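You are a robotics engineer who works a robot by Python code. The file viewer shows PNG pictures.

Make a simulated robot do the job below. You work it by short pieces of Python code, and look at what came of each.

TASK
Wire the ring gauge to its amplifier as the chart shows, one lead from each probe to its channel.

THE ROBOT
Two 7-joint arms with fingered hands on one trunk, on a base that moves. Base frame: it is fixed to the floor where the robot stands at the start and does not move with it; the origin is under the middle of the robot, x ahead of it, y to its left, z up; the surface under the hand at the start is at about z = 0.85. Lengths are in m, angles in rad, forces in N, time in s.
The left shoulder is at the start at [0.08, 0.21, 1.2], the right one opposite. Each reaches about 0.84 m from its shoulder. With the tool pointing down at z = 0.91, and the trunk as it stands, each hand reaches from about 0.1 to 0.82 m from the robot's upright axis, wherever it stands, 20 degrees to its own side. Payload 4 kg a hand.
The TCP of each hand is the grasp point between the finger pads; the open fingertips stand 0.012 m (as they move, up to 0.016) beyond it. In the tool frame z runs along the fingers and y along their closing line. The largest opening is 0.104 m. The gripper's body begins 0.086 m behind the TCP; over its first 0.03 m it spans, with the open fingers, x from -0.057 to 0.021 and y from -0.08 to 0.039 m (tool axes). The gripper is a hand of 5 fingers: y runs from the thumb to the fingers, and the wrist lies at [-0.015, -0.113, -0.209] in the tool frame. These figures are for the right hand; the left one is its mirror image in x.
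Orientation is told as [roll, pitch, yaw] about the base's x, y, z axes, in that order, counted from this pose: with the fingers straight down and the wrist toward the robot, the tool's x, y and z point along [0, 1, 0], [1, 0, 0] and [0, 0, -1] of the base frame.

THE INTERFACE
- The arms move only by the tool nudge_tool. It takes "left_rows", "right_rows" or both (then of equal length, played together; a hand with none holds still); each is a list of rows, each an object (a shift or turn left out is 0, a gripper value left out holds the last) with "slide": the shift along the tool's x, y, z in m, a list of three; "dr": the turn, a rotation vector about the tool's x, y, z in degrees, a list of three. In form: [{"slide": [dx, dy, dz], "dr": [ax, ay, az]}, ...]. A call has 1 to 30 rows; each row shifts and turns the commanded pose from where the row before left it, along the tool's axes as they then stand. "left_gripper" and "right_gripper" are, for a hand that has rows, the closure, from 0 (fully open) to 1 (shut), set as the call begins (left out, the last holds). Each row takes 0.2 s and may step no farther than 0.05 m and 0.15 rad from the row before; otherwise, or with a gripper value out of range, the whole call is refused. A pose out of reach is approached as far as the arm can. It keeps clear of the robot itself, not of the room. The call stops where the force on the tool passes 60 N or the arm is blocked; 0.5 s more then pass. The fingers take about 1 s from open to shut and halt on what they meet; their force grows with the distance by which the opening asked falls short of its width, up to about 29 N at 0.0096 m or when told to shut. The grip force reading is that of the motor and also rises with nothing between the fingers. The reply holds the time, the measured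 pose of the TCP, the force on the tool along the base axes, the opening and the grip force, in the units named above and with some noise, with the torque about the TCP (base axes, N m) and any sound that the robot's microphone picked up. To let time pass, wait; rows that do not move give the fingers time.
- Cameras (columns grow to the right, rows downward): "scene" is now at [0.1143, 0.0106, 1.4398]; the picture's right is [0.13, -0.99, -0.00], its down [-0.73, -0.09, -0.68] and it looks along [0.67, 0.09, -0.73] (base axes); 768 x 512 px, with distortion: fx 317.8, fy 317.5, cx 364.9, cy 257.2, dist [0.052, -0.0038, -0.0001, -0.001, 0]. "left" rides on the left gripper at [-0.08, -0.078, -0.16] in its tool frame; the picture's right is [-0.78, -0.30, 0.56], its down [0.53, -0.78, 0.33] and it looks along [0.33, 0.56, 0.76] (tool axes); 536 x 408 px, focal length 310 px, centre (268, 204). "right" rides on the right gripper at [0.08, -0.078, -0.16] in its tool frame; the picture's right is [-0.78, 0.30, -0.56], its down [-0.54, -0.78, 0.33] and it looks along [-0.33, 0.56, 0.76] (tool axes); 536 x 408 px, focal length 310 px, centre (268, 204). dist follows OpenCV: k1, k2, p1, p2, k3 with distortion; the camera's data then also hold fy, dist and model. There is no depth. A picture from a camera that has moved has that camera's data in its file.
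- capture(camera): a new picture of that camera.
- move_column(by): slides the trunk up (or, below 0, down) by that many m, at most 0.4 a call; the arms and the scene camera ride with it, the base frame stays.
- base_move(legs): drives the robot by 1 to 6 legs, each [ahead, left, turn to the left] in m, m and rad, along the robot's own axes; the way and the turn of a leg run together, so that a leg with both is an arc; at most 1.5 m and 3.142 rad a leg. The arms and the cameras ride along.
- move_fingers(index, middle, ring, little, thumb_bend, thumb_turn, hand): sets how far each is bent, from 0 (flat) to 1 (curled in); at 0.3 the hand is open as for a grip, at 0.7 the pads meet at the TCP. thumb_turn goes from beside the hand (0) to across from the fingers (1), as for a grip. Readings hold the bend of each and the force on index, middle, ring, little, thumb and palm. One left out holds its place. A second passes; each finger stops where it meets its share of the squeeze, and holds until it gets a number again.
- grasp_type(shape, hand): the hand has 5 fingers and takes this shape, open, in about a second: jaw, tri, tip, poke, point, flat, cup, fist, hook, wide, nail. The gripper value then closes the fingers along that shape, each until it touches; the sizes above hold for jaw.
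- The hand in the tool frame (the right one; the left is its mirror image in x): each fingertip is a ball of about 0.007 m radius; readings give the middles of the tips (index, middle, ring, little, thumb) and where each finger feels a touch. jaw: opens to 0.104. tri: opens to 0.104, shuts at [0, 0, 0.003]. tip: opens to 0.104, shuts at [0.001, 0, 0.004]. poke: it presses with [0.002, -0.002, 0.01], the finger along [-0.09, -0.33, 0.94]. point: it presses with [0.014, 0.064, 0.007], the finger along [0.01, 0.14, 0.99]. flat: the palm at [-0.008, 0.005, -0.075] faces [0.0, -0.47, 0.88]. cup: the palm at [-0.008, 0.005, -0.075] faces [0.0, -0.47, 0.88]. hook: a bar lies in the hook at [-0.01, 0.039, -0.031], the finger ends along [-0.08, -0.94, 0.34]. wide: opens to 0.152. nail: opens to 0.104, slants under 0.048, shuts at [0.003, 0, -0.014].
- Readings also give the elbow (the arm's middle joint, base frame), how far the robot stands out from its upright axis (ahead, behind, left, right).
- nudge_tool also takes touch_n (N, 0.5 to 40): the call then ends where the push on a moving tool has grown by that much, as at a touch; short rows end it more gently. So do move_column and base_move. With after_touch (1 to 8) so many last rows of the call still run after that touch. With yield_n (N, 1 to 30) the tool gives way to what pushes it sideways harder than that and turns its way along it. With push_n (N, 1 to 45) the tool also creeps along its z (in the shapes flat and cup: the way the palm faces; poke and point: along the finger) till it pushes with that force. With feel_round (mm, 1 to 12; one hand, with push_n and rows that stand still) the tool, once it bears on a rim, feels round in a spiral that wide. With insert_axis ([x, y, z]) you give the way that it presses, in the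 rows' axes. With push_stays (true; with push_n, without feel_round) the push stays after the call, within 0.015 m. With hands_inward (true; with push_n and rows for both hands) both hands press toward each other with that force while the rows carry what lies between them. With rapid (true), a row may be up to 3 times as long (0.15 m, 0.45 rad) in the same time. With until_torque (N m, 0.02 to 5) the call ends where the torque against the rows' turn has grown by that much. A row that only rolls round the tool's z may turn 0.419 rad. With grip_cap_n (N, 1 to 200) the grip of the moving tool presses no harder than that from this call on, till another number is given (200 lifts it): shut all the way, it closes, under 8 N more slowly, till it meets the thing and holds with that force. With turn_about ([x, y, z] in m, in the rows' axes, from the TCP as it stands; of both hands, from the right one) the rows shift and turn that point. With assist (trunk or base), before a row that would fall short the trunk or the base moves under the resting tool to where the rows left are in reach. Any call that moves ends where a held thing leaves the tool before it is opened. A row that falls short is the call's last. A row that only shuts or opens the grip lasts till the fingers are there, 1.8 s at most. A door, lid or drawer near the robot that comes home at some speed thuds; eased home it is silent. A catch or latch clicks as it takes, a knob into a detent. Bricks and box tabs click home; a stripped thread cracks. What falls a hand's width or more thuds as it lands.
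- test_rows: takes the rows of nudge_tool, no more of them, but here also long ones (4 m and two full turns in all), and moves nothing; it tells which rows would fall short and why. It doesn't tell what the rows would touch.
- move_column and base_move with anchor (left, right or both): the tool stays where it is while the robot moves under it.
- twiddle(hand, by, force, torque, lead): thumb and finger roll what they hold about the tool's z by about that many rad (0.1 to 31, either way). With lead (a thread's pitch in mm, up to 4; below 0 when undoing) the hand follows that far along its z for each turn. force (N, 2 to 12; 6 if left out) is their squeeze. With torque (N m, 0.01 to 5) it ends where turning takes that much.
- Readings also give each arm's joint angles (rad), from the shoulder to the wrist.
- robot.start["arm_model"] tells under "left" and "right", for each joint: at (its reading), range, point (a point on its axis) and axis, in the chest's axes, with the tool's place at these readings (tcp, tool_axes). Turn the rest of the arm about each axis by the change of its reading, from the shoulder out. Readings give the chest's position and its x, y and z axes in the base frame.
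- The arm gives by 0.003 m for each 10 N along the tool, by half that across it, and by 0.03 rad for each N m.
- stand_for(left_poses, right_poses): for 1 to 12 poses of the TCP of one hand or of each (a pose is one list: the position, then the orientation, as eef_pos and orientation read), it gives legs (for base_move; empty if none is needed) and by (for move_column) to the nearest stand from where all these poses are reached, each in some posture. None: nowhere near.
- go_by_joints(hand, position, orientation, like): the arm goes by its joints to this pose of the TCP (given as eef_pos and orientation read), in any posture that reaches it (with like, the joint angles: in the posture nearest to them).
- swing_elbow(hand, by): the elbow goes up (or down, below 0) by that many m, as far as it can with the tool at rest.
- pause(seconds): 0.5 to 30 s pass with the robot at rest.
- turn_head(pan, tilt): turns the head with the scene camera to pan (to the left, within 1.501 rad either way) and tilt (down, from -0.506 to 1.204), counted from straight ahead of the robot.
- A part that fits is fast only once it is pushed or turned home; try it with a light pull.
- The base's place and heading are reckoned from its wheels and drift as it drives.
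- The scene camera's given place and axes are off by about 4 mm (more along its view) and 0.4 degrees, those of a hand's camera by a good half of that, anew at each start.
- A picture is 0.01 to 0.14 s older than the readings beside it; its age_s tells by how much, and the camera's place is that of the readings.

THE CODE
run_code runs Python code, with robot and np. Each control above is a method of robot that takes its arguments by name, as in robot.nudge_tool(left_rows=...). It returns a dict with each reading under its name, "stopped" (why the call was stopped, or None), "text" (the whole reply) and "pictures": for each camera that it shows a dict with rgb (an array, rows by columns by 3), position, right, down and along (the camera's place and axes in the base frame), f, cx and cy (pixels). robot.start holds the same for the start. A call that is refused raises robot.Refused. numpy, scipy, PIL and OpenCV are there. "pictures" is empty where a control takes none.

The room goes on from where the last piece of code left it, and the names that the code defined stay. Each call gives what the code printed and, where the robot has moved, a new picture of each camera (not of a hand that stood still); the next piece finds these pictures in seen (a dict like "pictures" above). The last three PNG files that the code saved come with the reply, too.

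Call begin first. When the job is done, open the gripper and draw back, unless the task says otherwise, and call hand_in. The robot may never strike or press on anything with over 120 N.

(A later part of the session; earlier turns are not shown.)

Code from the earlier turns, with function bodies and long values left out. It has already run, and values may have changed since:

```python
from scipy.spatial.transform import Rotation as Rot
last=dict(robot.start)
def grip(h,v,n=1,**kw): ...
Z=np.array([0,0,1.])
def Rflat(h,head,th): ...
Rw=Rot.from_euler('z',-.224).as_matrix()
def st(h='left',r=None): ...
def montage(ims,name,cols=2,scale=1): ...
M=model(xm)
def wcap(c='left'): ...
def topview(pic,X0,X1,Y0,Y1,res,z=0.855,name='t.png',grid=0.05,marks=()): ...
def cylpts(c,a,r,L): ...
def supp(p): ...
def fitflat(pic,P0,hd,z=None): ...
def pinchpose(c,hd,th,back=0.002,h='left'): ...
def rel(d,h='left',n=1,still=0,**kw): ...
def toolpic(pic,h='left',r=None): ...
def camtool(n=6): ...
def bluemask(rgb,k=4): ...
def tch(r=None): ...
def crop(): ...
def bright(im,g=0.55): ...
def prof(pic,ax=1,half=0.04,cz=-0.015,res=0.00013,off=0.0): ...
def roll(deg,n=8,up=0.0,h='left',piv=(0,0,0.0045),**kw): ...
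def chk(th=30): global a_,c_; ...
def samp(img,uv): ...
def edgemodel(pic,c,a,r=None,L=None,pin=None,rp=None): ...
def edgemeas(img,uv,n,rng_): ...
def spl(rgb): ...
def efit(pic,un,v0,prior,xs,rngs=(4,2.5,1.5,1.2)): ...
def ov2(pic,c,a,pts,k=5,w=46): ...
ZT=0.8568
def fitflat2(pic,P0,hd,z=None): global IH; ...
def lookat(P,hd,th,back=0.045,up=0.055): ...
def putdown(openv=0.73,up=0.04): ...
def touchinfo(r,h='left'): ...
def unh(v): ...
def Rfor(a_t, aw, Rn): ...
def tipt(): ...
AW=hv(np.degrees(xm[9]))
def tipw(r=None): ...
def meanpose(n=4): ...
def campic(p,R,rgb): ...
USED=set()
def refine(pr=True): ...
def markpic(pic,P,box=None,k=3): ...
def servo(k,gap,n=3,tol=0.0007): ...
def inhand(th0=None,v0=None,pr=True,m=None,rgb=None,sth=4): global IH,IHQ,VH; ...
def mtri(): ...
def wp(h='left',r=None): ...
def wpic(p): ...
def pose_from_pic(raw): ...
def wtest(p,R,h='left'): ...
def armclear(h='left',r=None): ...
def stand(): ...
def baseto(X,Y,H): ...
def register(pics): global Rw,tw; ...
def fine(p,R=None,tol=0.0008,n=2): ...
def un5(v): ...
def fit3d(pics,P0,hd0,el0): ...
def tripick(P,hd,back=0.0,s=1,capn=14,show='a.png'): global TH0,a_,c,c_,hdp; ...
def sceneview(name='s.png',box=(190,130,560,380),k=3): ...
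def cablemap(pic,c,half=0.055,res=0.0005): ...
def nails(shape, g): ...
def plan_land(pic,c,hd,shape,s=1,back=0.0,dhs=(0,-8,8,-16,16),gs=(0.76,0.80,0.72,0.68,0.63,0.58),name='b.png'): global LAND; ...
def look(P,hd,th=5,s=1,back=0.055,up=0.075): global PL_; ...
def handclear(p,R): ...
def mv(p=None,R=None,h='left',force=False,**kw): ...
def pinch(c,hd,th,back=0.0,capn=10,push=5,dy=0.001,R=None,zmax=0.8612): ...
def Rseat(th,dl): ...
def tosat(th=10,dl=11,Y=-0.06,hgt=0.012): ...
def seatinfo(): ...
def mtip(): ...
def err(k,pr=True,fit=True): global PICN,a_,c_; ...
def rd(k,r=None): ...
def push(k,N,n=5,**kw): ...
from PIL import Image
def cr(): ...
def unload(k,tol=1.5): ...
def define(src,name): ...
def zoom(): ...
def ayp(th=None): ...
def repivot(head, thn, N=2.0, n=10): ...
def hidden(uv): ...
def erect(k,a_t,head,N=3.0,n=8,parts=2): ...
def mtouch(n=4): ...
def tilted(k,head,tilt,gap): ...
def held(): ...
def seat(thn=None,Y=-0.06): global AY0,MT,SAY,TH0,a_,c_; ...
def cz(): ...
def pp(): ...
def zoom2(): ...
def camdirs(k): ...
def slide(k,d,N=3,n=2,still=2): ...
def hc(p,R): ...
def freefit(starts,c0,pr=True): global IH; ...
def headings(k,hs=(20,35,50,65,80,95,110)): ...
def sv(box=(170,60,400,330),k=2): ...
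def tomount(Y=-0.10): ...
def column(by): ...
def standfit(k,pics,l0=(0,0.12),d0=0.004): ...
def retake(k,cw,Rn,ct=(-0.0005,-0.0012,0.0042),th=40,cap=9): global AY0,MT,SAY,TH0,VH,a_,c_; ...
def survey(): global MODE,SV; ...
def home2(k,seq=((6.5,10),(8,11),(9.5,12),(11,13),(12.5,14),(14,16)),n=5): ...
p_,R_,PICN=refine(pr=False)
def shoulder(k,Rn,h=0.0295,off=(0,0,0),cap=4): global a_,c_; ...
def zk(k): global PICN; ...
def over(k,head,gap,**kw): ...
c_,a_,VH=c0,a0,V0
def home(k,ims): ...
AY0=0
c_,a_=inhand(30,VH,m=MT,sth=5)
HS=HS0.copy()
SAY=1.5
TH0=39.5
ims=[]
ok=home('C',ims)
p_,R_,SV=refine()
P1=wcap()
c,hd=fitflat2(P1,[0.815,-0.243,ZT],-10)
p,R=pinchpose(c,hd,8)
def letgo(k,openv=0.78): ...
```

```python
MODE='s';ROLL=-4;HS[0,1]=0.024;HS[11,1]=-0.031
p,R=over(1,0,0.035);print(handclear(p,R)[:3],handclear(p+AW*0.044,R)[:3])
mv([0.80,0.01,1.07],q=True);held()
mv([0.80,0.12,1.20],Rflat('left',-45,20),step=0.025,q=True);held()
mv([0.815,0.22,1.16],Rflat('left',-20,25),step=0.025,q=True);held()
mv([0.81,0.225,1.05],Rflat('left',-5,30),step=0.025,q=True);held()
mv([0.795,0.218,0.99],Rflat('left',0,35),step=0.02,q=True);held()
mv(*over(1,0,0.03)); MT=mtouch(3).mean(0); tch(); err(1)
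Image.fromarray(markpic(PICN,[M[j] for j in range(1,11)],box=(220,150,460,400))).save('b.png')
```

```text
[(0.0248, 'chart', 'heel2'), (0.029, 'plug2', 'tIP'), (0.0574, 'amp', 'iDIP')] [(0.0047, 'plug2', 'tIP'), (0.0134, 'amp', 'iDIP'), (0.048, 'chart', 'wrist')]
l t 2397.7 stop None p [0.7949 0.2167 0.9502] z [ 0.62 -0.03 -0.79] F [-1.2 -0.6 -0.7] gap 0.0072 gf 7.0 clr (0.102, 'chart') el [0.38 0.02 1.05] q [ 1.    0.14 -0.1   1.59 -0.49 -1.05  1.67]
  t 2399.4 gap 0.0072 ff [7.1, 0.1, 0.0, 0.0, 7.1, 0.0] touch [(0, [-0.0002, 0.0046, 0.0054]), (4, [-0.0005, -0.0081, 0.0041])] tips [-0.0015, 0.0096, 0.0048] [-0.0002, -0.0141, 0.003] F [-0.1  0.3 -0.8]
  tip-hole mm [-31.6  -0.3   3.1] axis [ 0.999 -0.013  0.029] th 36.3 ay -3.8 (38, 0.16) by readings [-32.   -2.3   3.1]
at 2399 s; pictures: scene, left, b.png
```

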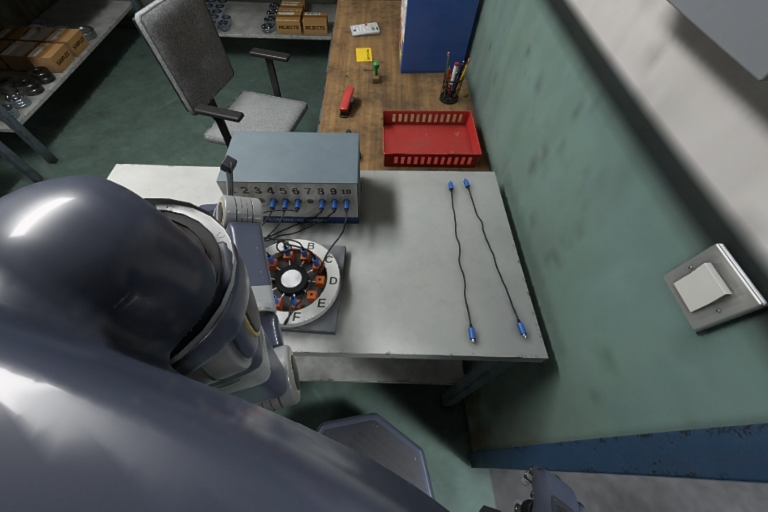

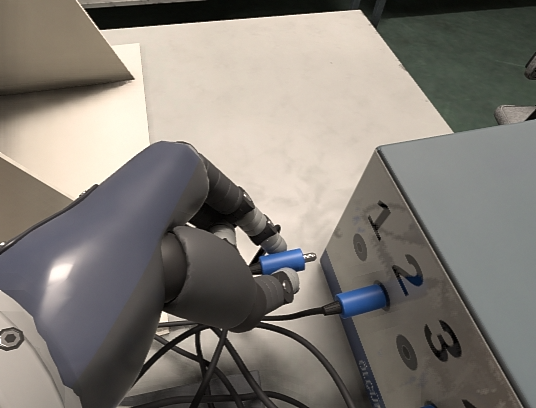

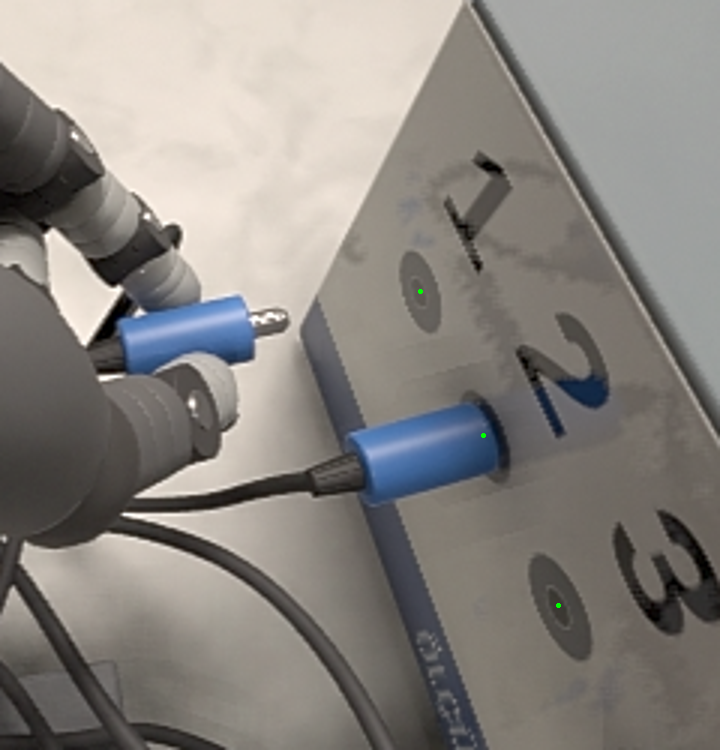

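```python
TH0=(TH0+VH[3])/2
r=plugin(1,0);st();tch()
```

```text
tip-hole mm [-13.1   4.   -0.9] axis [ 1.    -0.008 -0.003] th 36.3 ay -3.8 (38, 0.13) by readings [-13.2   2.2  -0.6]
  tip-hole mm [-8.6  0.4  1.7] axis [ 1.    -0.009  0.002] th 36.2 ay -4.0 (36, 0.12) by readings [-7.7 -0.2  0.4]
  tip-hole mm [-2.8  0.3 -0.6] axis [ 1.    -0.003 -0.029] th 37.9 ay -3.5 (34, 0.16) by readings [-2.1 -1.1 -0.6]
  tip-hole mm [-3.7  1.8 -1.4] axis [1.    0.018 0.006] th 35.7 ay -2.5 (38, 0.12) by readings [-4.6  1.2 -0.4]
  rd [ 3.1 -1.5  0.8] F [-1.6  0.7 -0.1] ff 7.6 6.6 tips [-0.0014, 0.0107, 0.0047] [0.0, -0.0133, 0.0037]  []
  middle: view -0.4 across -0.7 depth 0.6 mm; lean across 1.1, th 37.4 (34, 0.09)
not home
l t 2407.5 stop None p [0.8292 0.2145 0.9494] z [ 0.59 -0.02 -0.81] F [-1.3 -0.  -0.6] gap 0.0055 gf 7.6 clr (0.112, 'chart') el [0.41 0.03 1.05] q [ 0.95  0.26 -0.12  1.47 -0.52 -1.11  1.72]
  t 2407.5 gap 0.0055 ff [7.6, 0.1, 0.1, 0.1, 6.6, 0.0] touch [(0, [-0.0005, 0.0059, 0.0051]), (4, [0.0009, -0.0065, 0.0043])] tips [-0.0014, 0.0107, 0.0047] [0.0, -0.0133, 0.0037] F [-1.6  0.7 -0.1]
at 2407 s; pictures: scene, left, b.png
```

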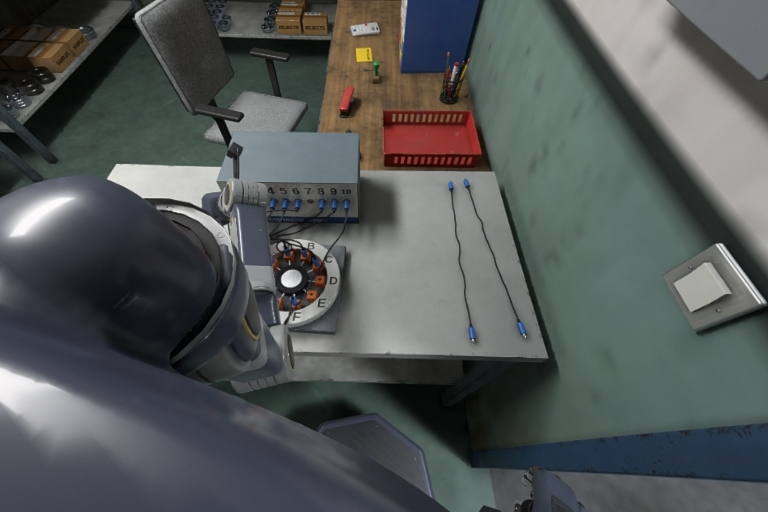

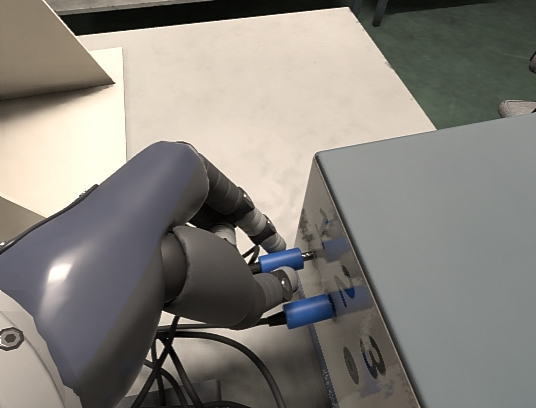

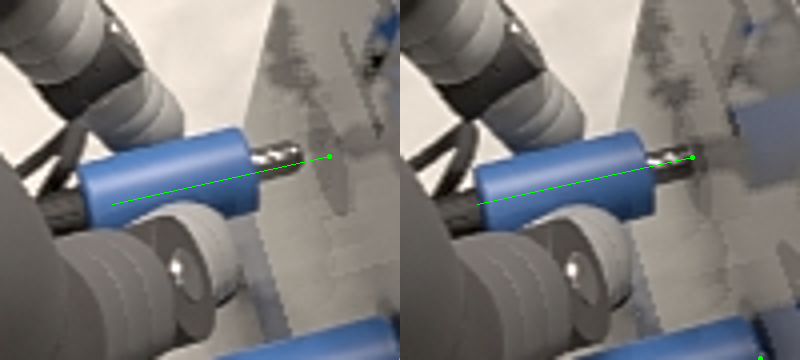

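```python
ims=[];r=slide(1,[0,0.0006,0],N=3,n=2,still=2);o,v,u=cerr(1);o=sink(1,ims)
if o[2]>0.0025: print(home(1,ims))
Image.fromarray(np.hstack(ims)).save('b.png');tch()
```

```text
rd [3.  0.9 1.7] F [-1.9  0.6  0.5] ff 7.4 7.0 tips [-0.0014, 0.0107, 0.0047] [0.0, -0.0133, 0.0037]  []
  middle: view -2.7 across 0.2 depth 0.8 mm; lean across -0.0, th 36.4 (32, 0.13)
  rd [ 3.1 -0.8  3. ] F [-3.1  0.5  0.2] ff 9.2 8.4 tips [-0.0014, 0.0107, 0.0047] [0.0013, -0.0116, 0.003]  []
  middle: view -1.2 across 0.3 depth 1.9 mm; lean across -0.6, th 37.6 (35, 0.1)
  rd [ 3.8 -0.5  0.6] F [-3.7  0.7  0.3] ff 9.1 8.6 tips [-0.0014, 0.0107, 0.0047] [0.0013, -0.0116, 0.003]  []
  rd [ 5.8 -0.5  1.1] F [-4.5  0.7  0.4] ff 9.1 8.7 tips [-0.0009, 0.0101, 0.0054] [-0.0003, -0.0126, 0.0036]  []
  middle: view 1.1 across -0.7 depth 2.9 mm; lean across 1.2, th 36.5 (35, 0.11)
  rd [4.9 0.4 1.5] F [-3.8 -0.2  0.3] ff 8.9 8.7 tips [-0.0009, 0.0101, 0.0054] [-0.0003, -0.0126, 0.0036]  []
  rd [5.2 0.3 1.7] F [-5.   0.   0.1] ff 8.9 8.7 tips [-0.0009, 0.0101, 0.0054] [-0.0003, -0.0126, 0.0036]  []
  middle: view -0.5 across -0.1 depth 2.8 mm; lean across -0.2, th 38.2 (34, 0.19)
  rd [5.6 0.3 1.8] F [-5.5  0.2 -0.2] ff 10.1 10.2 tips [-0.0012, 0.0116, 0.0041] [0.0009, -0.0126, 0.0015]  []
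  rd [6.7 0.6 1.4] F [-7.2  0.3  0.1] ff 10.5 10.2 tips [-0.0009, 0.0106, 0.0056] [0.0009, -0.0126, 0.0015]  []
  rd [7.3 0.9 1.5] F [-8.7  0.1  0.3] ff 11.5 12.0 tips [-0.0009, 0.0106, 0.0056] [0.0009, -0.0126, 0.0015]  []
  rd [13.   1.3  5.6] F [-7.5  1.1  3.1] ff 5.1 4.5 tips [-0.0026, 0.0051, 0.0025] [-0.0018, -0.007, 0.0005]  []
  pinch collapsed
  rd [12.7  1.1  5.4] F [-1.3  1.5  6.2] ff 4.8 3.9 tips [-0.0026, 0.0051, 0.0025] [-0.0018, -0.007, 0.0005]  []
False
  t 2420.8 gap 0.006 ff [4.8, 0.0, 0.0, 0.1, 3.9, 0.0] touch [(0, [0.0, 0.0022, 0.0063]), (4, [0.0001, -0.0032, 0.0059])] tips [-0.0026, 0.0051, 0.0025] [-0.0018, -0.007, 0.0005] F [-1.3  1.5  6.2]
at 2421 s; pictures: scene, left, b.png
```

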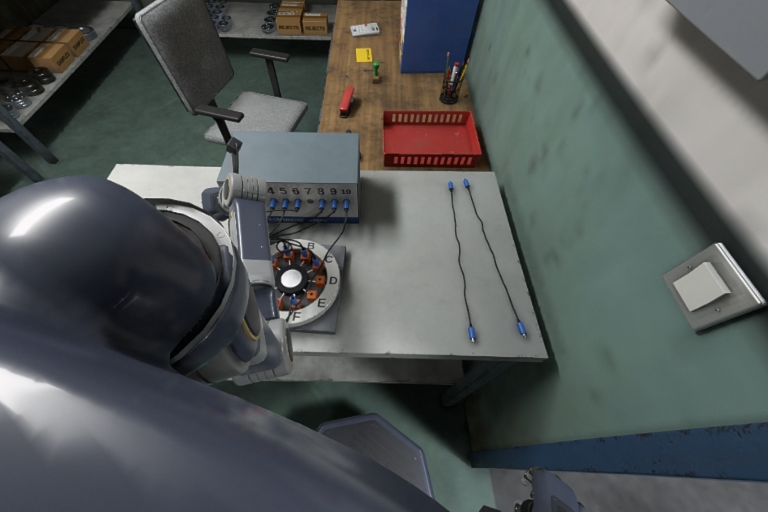

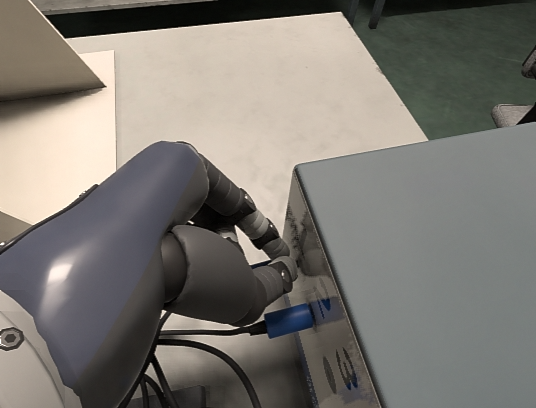

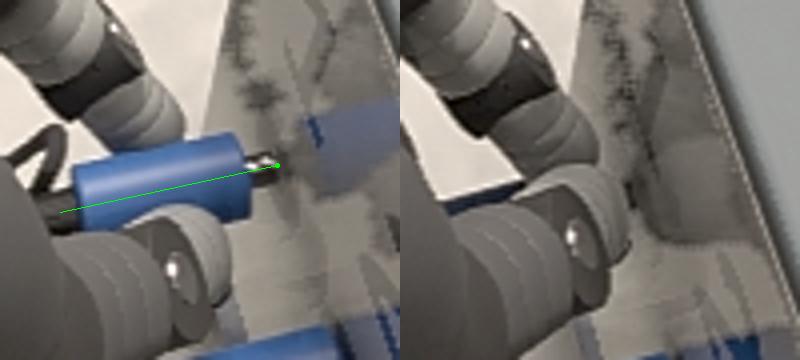

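```python
r=rel([-0.002,0,0.005],n=3,still=1,grip_cap_n=3);touchinfo(r)
r=grip('left',0.83,n=3);touchinfo(r)
r=rel([-0.010,0,0.002],n=3,still=1);touchinfo(r)
p_,R_,PA=refine();Image.fromarray(markpic(PA,[M[1]-AW*t for t in (0,0.0256,0.035)],box=(220,200,350,320),k=5)).save('b.png')
```

```text
pp [0.84   0.2182 0.9537] F [0.8 0.6 2.2] ff [3.1, 0.1, 0.0, 0.0, 1.1, 0.0] touch [(0, [0.001, 0.0031, 0.0067]), (4, [0.0002, -0.0033, 0.0052])] 
  pp [0.8399 0.2158 0.9514] F [0.1 0.7 1.1] ff [0.1, 0.0, 0.0, 0.0, 0.0, 0.0] touch [] 
  pp [0.8287 0.2152 0.9537] F [-0.1  0.6 -0.1] ff [0.0, 0.0, 0.0, 0.0, 0.0, 0.0] touch [] 
refine [3] [-0.0006 -0.0003 -0.0001  0.      0.0001 -0.0003] res 0.03
at 2425 s; pictures: scene, left, b.png
```

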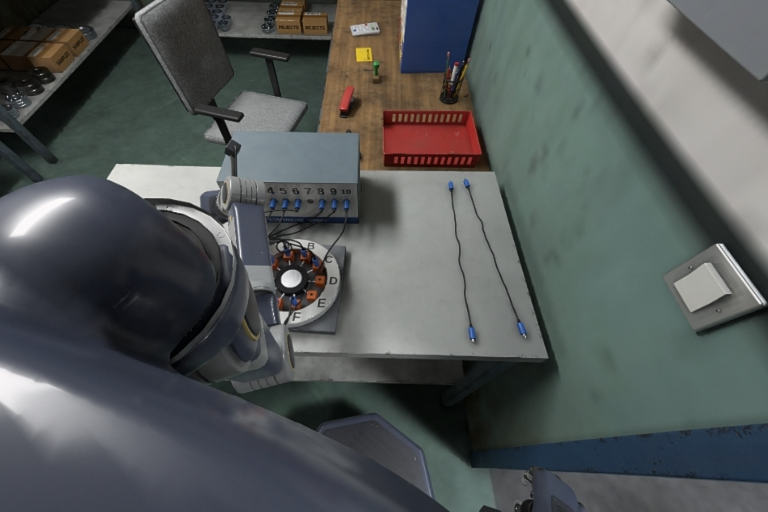

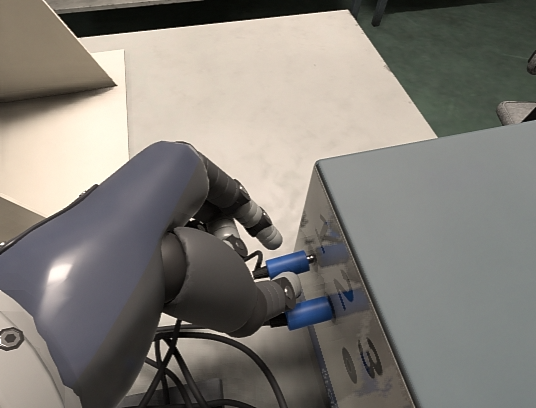

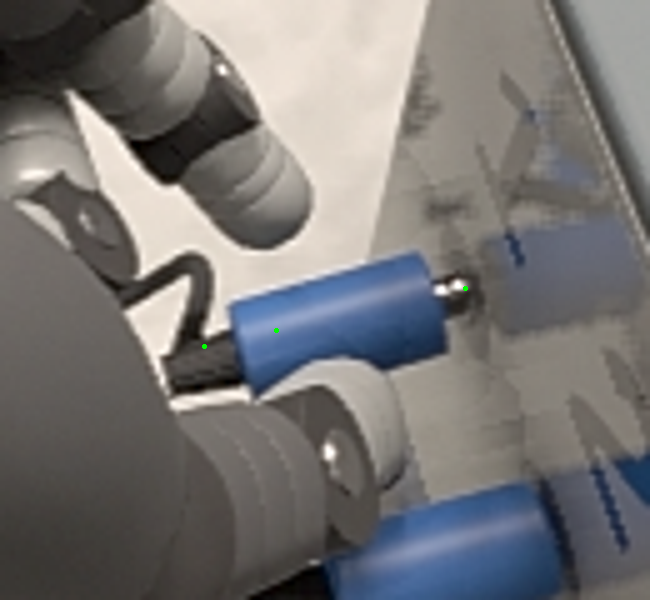

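```python
def retakes(k,dz=-0.0020,dy=0.0,roll=0,backx=0.002):
    global c_,a_,MT,TH0,AY0,SAY
    Rn=Rot.from_rotvec(AW*np.radians(roll)).as_matrix()@Rflat('left',0,35)
    cw=M[k]-AW*0.0183+[0,dy,dz];ct=np.array([-0.0008,-0.0012,0.0036])
    pn=cw-AW*backx+[0,0,-0.0005]-Rn@ct
    mv(pn,Rn,astep=0.04,step=0.004,q=True,force=True);fine(pn,Rn)
    ims=[zk(k)]
    r=grip('left',1.0,n=4,grip_cap_n=6);touchinfo(r)
    c_=Rn.T@(cw-pn);a_=Rn.T@AW;MT=mtouch(3).mean(0);print(MT,mtip())
    TH0=30;AY0=0;SAY=6;VH[:3]=c_;c_,a_=inhand(30,VH,m=MT,sth=5);rd(k);ims.append(zk(k));ims.append(IH[50:410])
    Image.fromarray(np.hstack(ims)).save('b.png')
retakes(1,dz=-0.0014,dy=-0.0003,roll=-4)
```

```text
pp [0.8304 0.2158 0.9433] F [-0.   0.5  0.2] ff [6.1, 0.0, 0.0, 0.0, 5.5, 0.1] touch [(0, [-0.0013, 0.0064, 0.0043]), (4, [0.0007, -0.0077, 0.0023])] 
[-0.0008 -0.0009  0.0034] [-0.0003 -0.0021  0.0036]
inhand c [-0.0029 -0.0024  0.0055] th 34.2 ay 0.9 k 1.000 ahead 0.0029 lat [ 0.0003 -0.0015  0.0005] (37, 0.11) tip [-0.0213 -0.002   0.018 ]
  rd [ 4.1 -0.8 -1. ] F [-0.   0.9 -0. ] ff 5.9 5.3 tips [-0.0008, 0.0093, 0.0033] [0.0001, -0.014, 0.0031]  []
at 2428 s; pictures: scene, left, b.png
```

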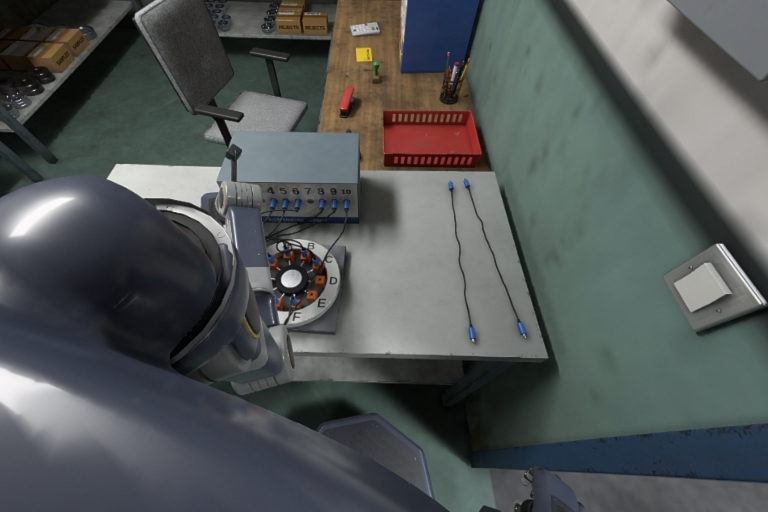

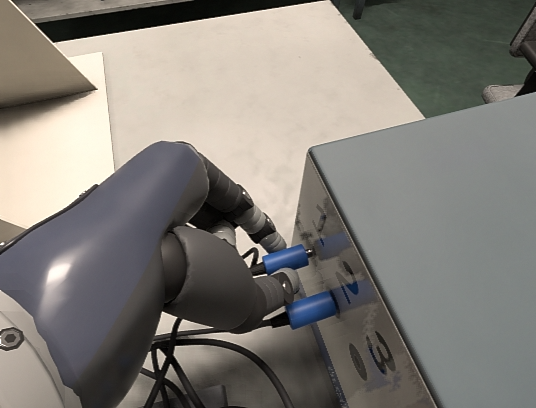

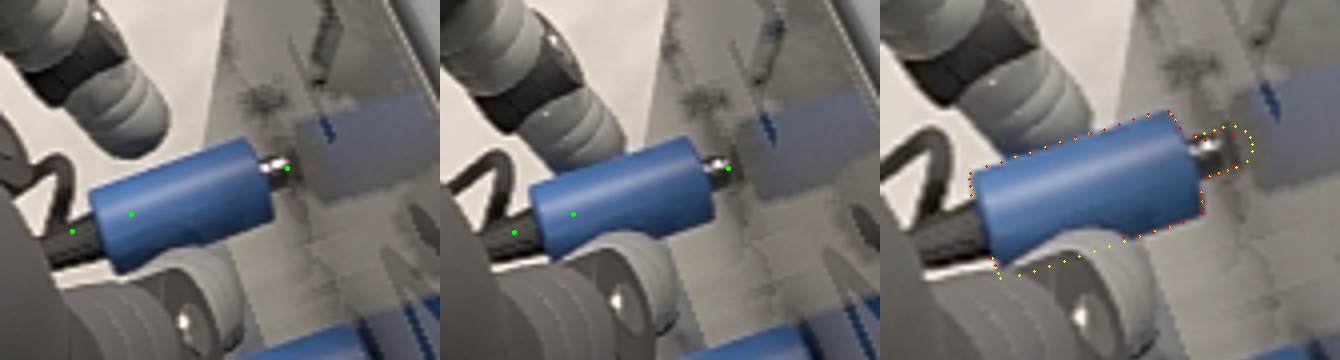

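```python
r=slide(1,[0,0.0004,0.0012],N=4,n=2,still=2);touchinfo(r)
ok=home2(1,seq=((6,9),(8,11),(10,13),(11.5,15),(13,16),(14.5,17)));print(ok);tch()
if ok: r=push(1,12.5,n=5,grip_cap_n=16)
Image.fromarray(zk(1)).save('b.png')
```

```text
rd [ 5.   0.5 -0.8] F [-3.8 -0.  -0.3] ff 5.8 5.7 tips [-0.0008, 0.0093, 0.0033] [0.0001, -0.014, 0.0031]  []
  pp [0.8313 0.2172 0.9435] F [-3.8 -0.  -0.3] ff [5.8, 0.0, 0.0, 0.0, 5.7, 0.1] touch [(0, [-0.0012, 0.0054, 0.0036]), (4, [0.0012, -0.0077, 0.0027])] 
  rd [ 5.5  0.8 -0.9] F [-4.7  0.  -0.2] ff 8.2 8.3 tips [-0.0007, 0.0111, 0.004] [0.0007, -0.0132, 0.002]  []
  rd [ 6.8  0.9 -1.2] F [-6.4 -0.3 -0.1] ff 10.7 11.0 tips [-0.0011, 0.0106, 0.0044] [0.0008, -0.0124, 0.0022]  []
  rd [ 7.3  1.  -1.4] F [-8.9 -0.3  0. ] ff 12.2 12.8 tips [-0.0011, 0.0106, 0.0044] [0.0012, -0.0131, 0.0022]  []
  rd [ 6.8  0.5 -0.1] F [-10.2   0.3  -0.3] ff 14.2 15.6 tips [-0.0068, 0.0104, 0.0044] [0.0009, -0.012, 0.0016]  []
  scissored
False
  t 2434.5 gap 0.0092 ff [14.2, 0.1, 0.0, 0.0, 15.6, 0.1] touch [(0, [-0.0057, 0.0058, 0.0056]), (4, [0.0002, -0.0076, 0.0031])] tips [-0.0068, 0.0104, 0.0044] [0.0009, -0.012, 0.0016] F [-10.2   0.3  -0.3]
at 2435 s; pictures: scene, b.png
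```

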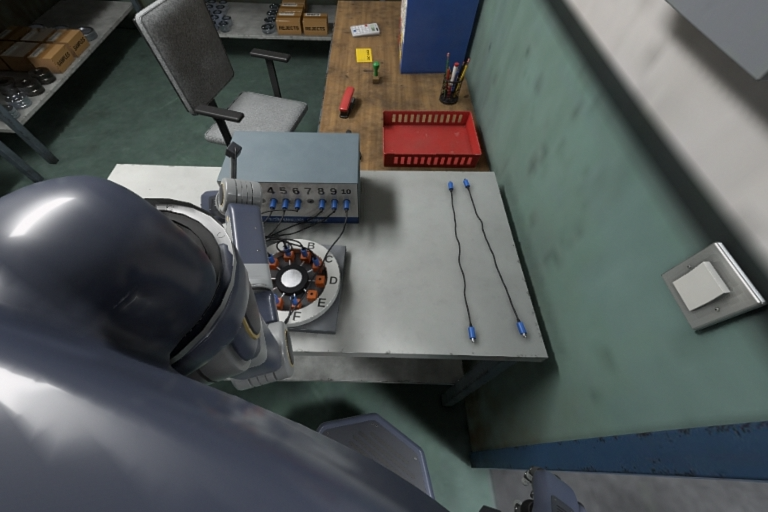

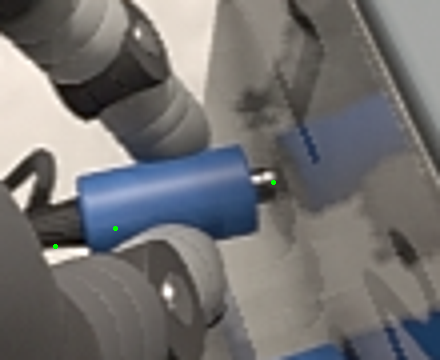

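```python
ims=[]
r=push(1,5,n=6,grip_cap_n=9);ims.append(zk(1))
r=slide(1,[0,-0.0015,0.0015],N=6,n=2,still=2);o,v,u=cerr(1);ims.append(zk(1));print(v,u)
montage(ims,'b.png',3)
```

```text
rd [10.5 -1.4 -0.2] F [-5.1 -0.8  1.4] ff 8.2 9.4 tips [-0.0005, 0.0101, 0.0048] [-0.0036, -0.0133, 0.0028]  []
  rd [10.1 -1.1  2.3] F [-4.9  0.2  0.6] ff 8.5 8.4 tips [-0.0005, 0.0101, 0.0048] [-0.0026, -0.0127, 0.0025]  []
  middle: view -1.0 across -1.2 depth 16.6 mm; lean across 2.2, th 30.1 (12, 0.14)
[ 0.0013  0.3318 -0.9433] [0.0037 0.9433 0.3318]
at 2437 s; pictures: scene, left, b.png
```

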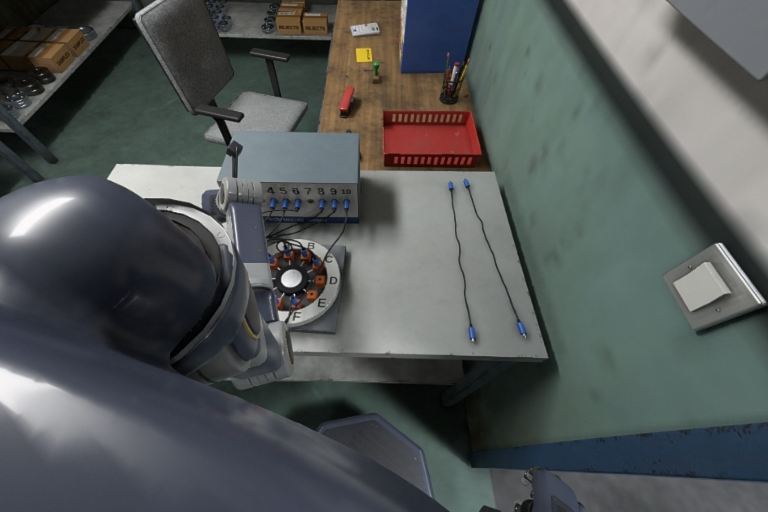

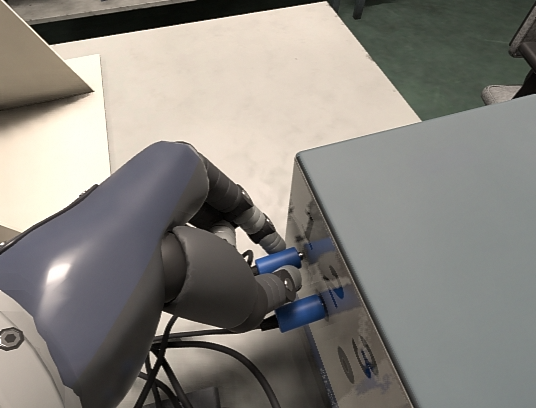

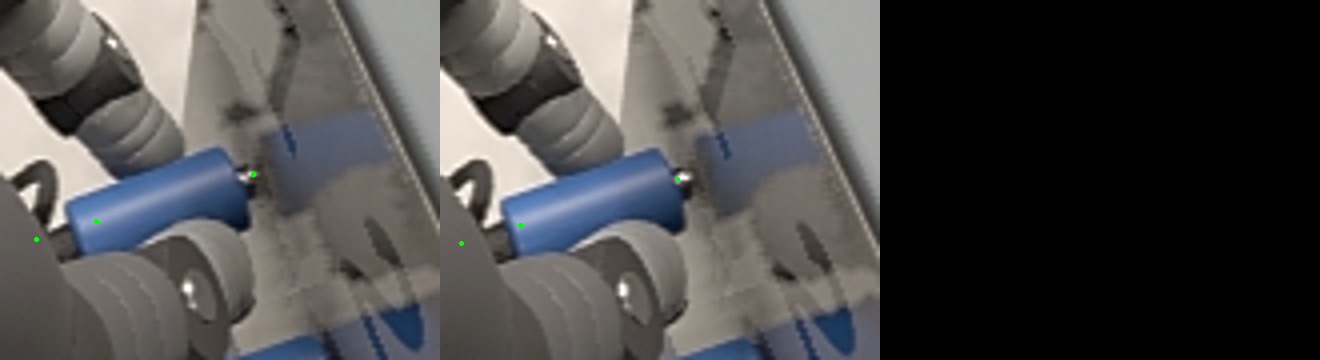

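```python
unload(1,tol=1.0);grip('left',0.83,n=3)
R=wp()[1];rel(-R[:,2]*0.02+[-0.012,0,0],n=3,still=1)
p_,R_,PA=refine()
mv([0.795,0.20,0.995],Rot.from_rotvec(AW*np.radians(25)).as_matrix()@Rflat('left',0,30),step=0.015,q=True)
p_,R_,PB=refine()
cw,aw_=standfit(1,[PA,PB],l0=(-0.06,0),d0=0.0048)
```

```text
rd [11.4 -1.   2.8] F [-0.2  1.4  0.5] ff 4.3 3.5 tips [-0.0009, 0.0108, 0.0048] [-0.0006, -0.0139, 0.0035]  []
refine [3] [-0.001  -0.0002 -0.0003  0.0001  0.0002 -0.0004] res 0.04
refine [3] [-0.0007  0.0003 -0.0001  0.0001  0.0002 -0.0001] res 0.02
stand lean [-0.1467 -0.967 ] depth 0.005870164011692488 off [ 0.0001 -0.0001] c [0.8358 0.2142 0.9447]
at 2445 s; pictures: scene, left, a.png
```

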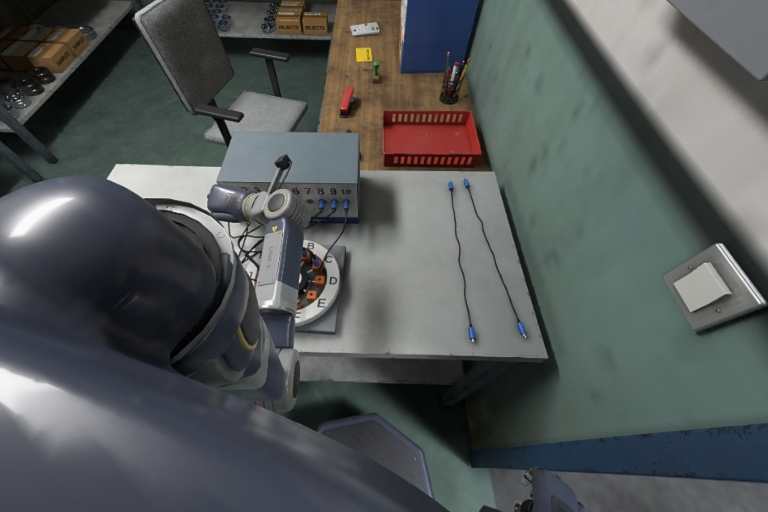

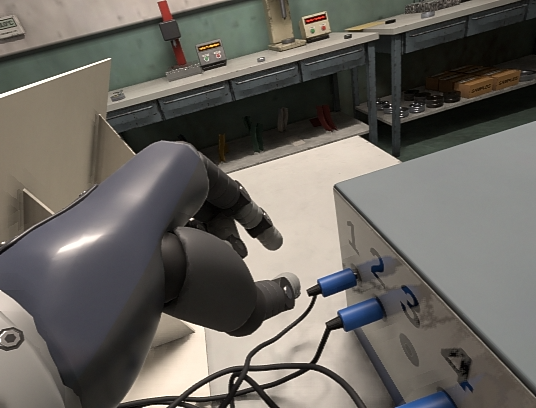

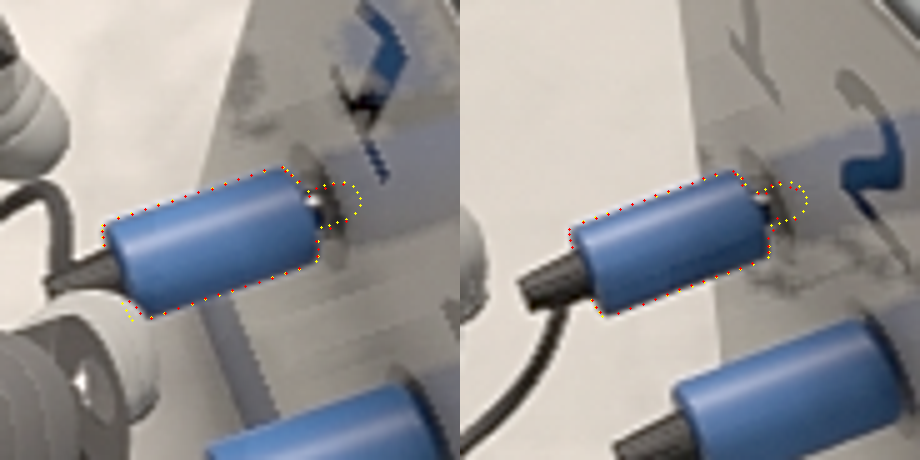

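```python
Rn=Rot.from_rotvec(AW*np.radians(-3)).as_matrix()@Rflat('left',0,38)
top=M[1]-AW*0.029;pn=top-AW*0.009-Rn@np.array([-0.0006,-0.0008,0.0036])
mv(pn+[-0.003,0,0.03],Rn,step=0.01,q=True);mv(pn+[-0.001,0,0.012],Rn,step=0.01,q=True)
shoulder(1,Rn,h=0.029,off=np.array([0,-0.0003,0.0003]));ims=[zk(1)]
def shpush(k,ims,seq=((5,5),(8,6),(11,7),(13,8))):
    for N,cp in seq:
        r=push(k,N,n=5,grip_cap_n=cp);touchinfo(r)
        t=np.array(r['left_fingertips']);F=Rw@r['left_mean force'];aw=axisk(k);Fl=np.linalg.norm(F-aw*(F@aw))
        if 'heard' in r: ims.append(zk(k));return True
        if Fl>4.5 or t[0][1]-t[4][1]<0.012: ims.append(zk(k));print('  off');return False
    ims.append(zk(k))
    for i in range(3):
        y=wp()[1][:,1];y=y-aw*(y@aw)
        r=slide(k,-y*0.002,N=13,n=2,still=2);touchinfo(r);ims.append(zk(k))
        t=np.array(r['left_fingertips']);F=Rw@r['left_mean force'];Fl=np.linalg.norm(F-aw*(F@aw))
        if 'heard' in r: return True
        if Fl>5.5 or t[0][1]-t[4][1]<0.012: print('  off');return False
    return False
f=last['left_finger forces']
if min(f[0],f[4])>2 and last['left_fingertips'][0][1]-last['left_fingertips'][4][1]>0.0145: print(shpush(1,ims))
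montage(ims,'b.png',3)
```

```text
pp [0.8117 0.2157 0.9457] F [-0.7  0.3  0.1] ff [5.0, 0.0, 0.0, 0.0, 4.2, 0.1] touch [(0, [-0.0022, 0.0022, 0.0066]), (4, [-0.0005, -0.005, 0.0062])] 
  rd [4.3 0.3 1.1] F [-0.7  0.3  0.1] ff 5.0 4.2 tips [-0.0013, 0.0051, 0.0047] [0.0004, -0.01, 0.004]  []
  rd [ 4.1 -0.6 -0.2] F [-3.8  1.   0.5] ff 6.3 5.4 tips [-0.0029, 0.0042, 0.0037] [0.0005, -0.0105, 0.0027]  []
  pp [0.8115 0.2148 0.9444] F [-3.8  1.   0.5] ff [6.3, 0.1, 0.0, 0.1, 5.4, 0.0] touch [(0, [-0.0021, 0.0003, 0.0068]), (4, [0.0015, -0.0056, 0.0052])] 
  rd [7.5 1.  0.5] F [-5.7  0.9  0.4] ff 7.0 5.6 tips [-0.0029, 0.0042, 0.0037] [0.002, -0.0102, 0.0036]  []
  pp [0.8149 0.2163 0.9452] F [-5.7  0.9  0.4] ff [7.0, 0.1, 0.0, 0.0, 5.6, 0.0] touch [(0, [-0.003, -0.0002, 0.0069]), (4, [0.0014, -0.0043, 0.005])] 
  rd [10.   0.9  3.2] F [-7.3  1.3  3.1] ff 12.0 6.5 tips [-0.0021, 0.0035, 0.0044] [0.0023, -0.0072, 0.0031]  []
  pp [0.8174 0.2161 0.9478] F [-7.3  1.3  3.1] ff [12.0, 0.0, 0.0, 0.1, 6.5, 0.0] touch [(0, [-0.0024, 0.0034, 0.0073]), (4, [0.0025, -0.0025, 0.0062])] 
  off
False
at 2456 s; pictures: scene, left, b.png
```

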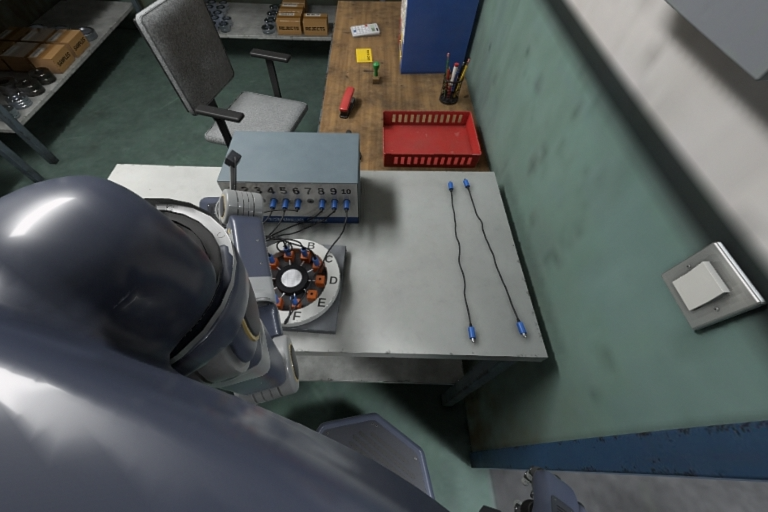

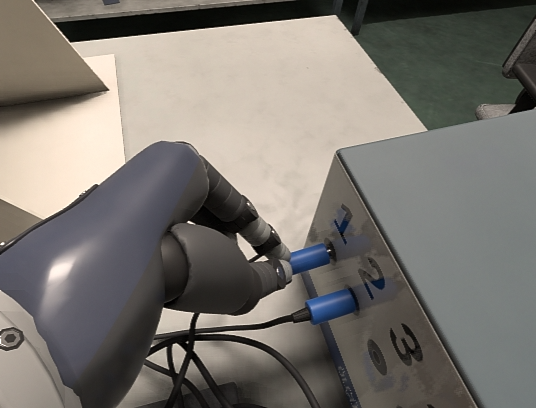

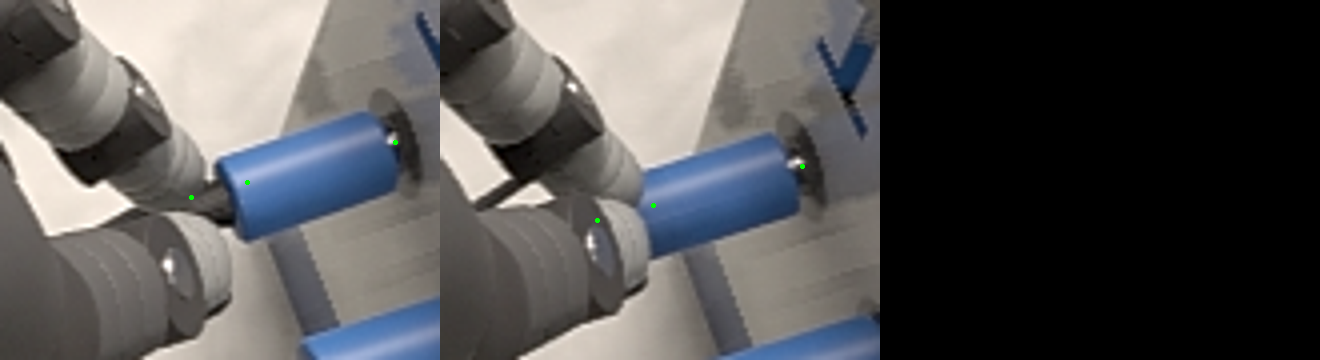

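```python
rel([-0.006,0,0.002],n=3,still=1,grip_cap_n=3);grip('left',0.85,n=3)
shoulder(1,Rn,h=0.0272,off=np.array([0,0.0003,-0.0022]));ims=[zk(1)]
f=last['left_finger forces']
if min(f[0],f[4])>2 and last['left_fingertips'][0][1]-last['left_fingertips'][4][1]>0.015: print(shpush(1,ims))
montage(ims,'b.png',3)
```

```text
pp [0.8157 0.2144 0.9442] F [-0.4 -0.5  0.5] ff [3.4, 0.0, 0.1, 0.0, 4.8, 0.0] touch [(0, [-0.0009, 0.0044, 0.0043]), (4, [0.0006, -0.002, 0.0054])] 
  rd [ 8.3 -1.2 -0.3] F [-0.4 -0.5  0.5] ff 3.4 4.8 tips [-0.0011, 0.008, 0.0045] [0.0005, -0.0077, 0.0026]  []
  rd [ 9.8  0.3 -1.3] F [-2.9 -1.4  1.1] ff 4.7 6.6 tips [-0.0011, 0.008, 0.0045] [0.001, -0.0081, 0.0028]  []
  pp [0.8173 0.2158 0.9431] F [-2.9 -1.4  1.1] ff [4.7, 0.0, 0.0, 0.0, 6.6, 0.0] touch [(0, [-0.0014, 0.0039, 0.0048]), (4, [0.0013, -0.0018, 0.0044])] 
  rd [10.5  2.5 -2. ] F [-6.3 -1.2  1.3] ff 6.9 7.2 tips [-0.0011, 0.008, 0.0045] [0.0016, -0.0079, 0.0029]  []
  pp [0.818  0.2177 0.9426] F [-6.3 -1.2  1.3] ff [6.9, 0.1, 0.1, 0.0, 7.2, 0.0] touch [(0, [-0.0011, 0.0042, 0.005]), (4, [0.001, -0.0025, 0.0045])] 
  rd [11.8  2.   0.4] F [-9.7 -1.3  1.3] ff 9.2 9.0 tips [-0.0011, 0.008, 0.0045] [0.0031, -0.0065, 0.003]  []
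  pp [0.8192 0.2172 0.9451] F [-9.7 -1.3  1.3] ff [9.2, 0.1, 0.0, 0.1, 9.0, 0.0] touch [(0, [-0.0022, 0.0052, 0.0054]), (4, [0.0014, -0.0017, 0.0036])] 
  rd [12.2  2.6  0.8] F [-11.9  -1.1   1.5] ff 11.2 9.3 tips [-0.0011, 0.008, 0.0045] [0.0031, -0.0065, 0.003]  []
  pp [0.8196 0.2176 0.9454] F [-11.9  -1.1   1.5] ff [11.2, 0.0, 0.1, 0.1, 9.3, 0.0] touch [(0, [-0.0018, 0.005, 0.0064]), (4, [0.0017, -0.0018, 0.003])] 
  rd [12.5  1.3 -1.1] F [-12.5   0.4   1.6] ff 13.0 8.9 tips [-0.0011, 0.008, 0.0045] [0.0031, -0.0065, 0.003]  []
  pp [0.8199 0.2162 0.9437] F [-12.5   0.4   1.6] ff [13.0, 0.0, 0.0, 0.0, 8.9, 0.0] touch [(0, [-0.0017, 0.0057, 0.0059]), (4, [0.0023, -0.0023, 0.004])] 
  rd [11.5  0.2 -1.1] F [-13.    2.3   0.9] ff 14.4 8.2 tips [-0.0004, 0.0094, 0.005] [0.0031, -0.0065, 0.003]  []
  pp [0.8189 0.2151 0.9437] F [-13.    2.3   0.9] ff [14.4, 0.0, 0.0, 0.1, 8.2, 0.0] touch [(0, [-0.0017, 0.0073, 0.0059]), (4, [0.0018, -0.0004, 0.0044])] 
  rd [11.6 -0.7 -0.8] F [-12.7   2.7   0.8] ff 15.4 7.5 tips [-0.001, 0.0103, 0.0047] [0.0031, -0.0057, 0.0033]  []
  pp [0.819  0.2141 0.944 ] F [-12.7   2.7   0.8] ff [15.4, 0.1, 0.1, 0.1, 7.5, 0.0] touch [(0, [-0.0014, 0.0074, 0.0062]), (4, [0.0023, -0.0006, 0.0047])] 
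False
at 2471 s; pictures: scene, left, b.png
```

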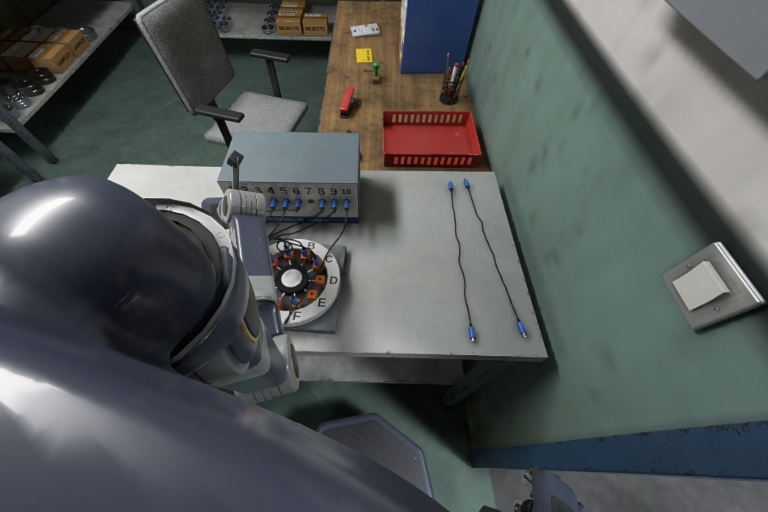

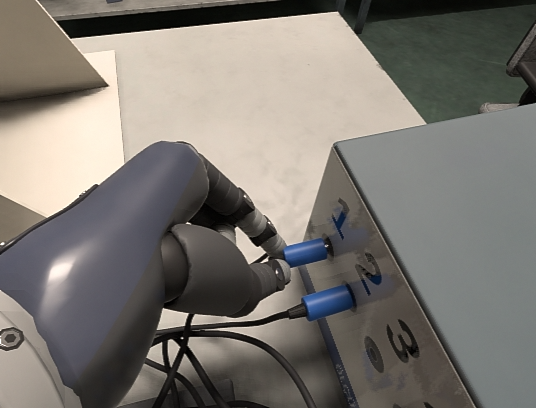

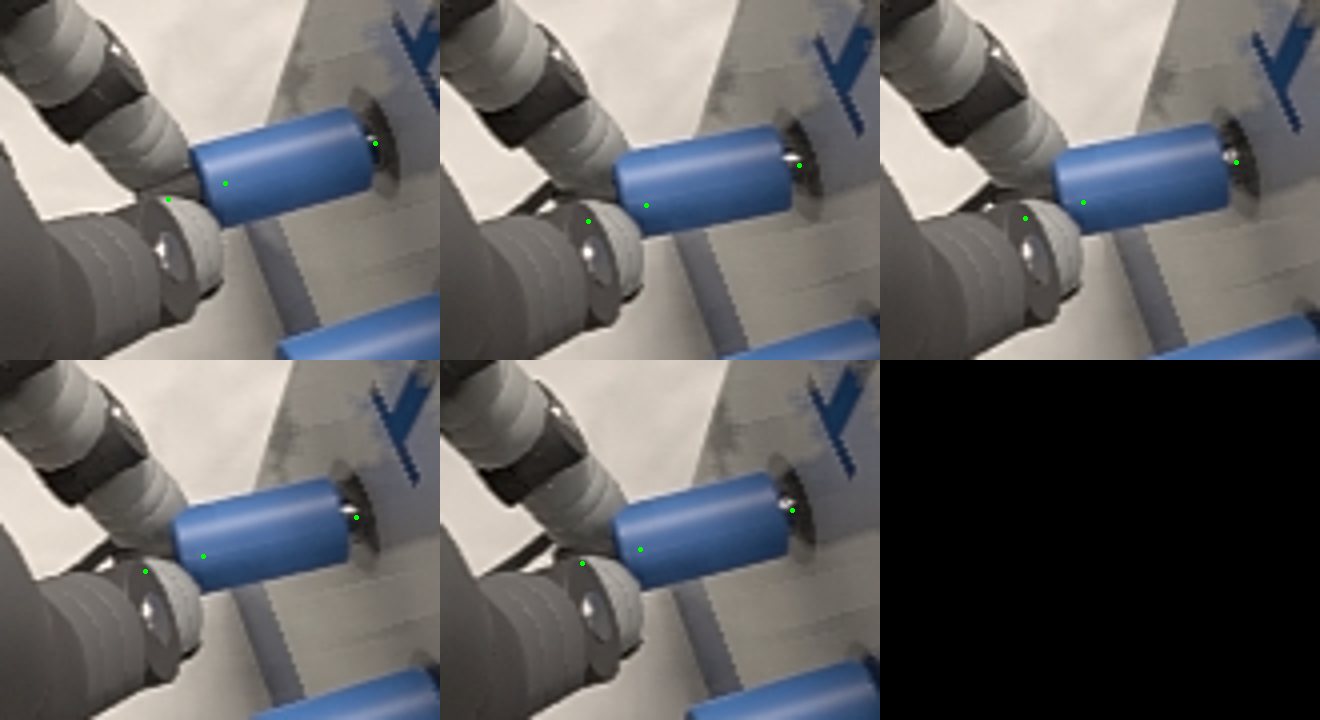

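```python
ims=[]
for d in ([0,-0.001,0.002],[0,-0.0015,0.0015],[0,-0.001,0.0]):
    r=slide(1,d,N=14,n=2,still=2);touchinfo(r);ims.append(zk(1))
    t=np.array(r['left_fingertips']);F=Rw@r['left_mean force']
    if 'heard' in r or np.hypot(F[1],F[2])>5.5 or t[0][1]-t[4][1]<0.012: break
montage(ims,'b.png',3)
```

```text
rd [13.5 -2.7  0.7] F [-11.7   2.3   0.7] ff 15.0 7.2 tips [-0.001, 0.0103, 0.0047] [0.0019, -0.0052, 0.0031]  [('heard', 'snap')]
  pp [0.8209 0.2121 0.9455] F [-11.7   2.3   0.7] ff [15.0, 0.1, 0.0, 0.1, 7.2, 0.0] touch [(0, [-0.002, 0.0065, 0.0063]), (4, [0.0018, -0.0011, 0.0041])]
at 2472 s; pictures: scene, b.png
```

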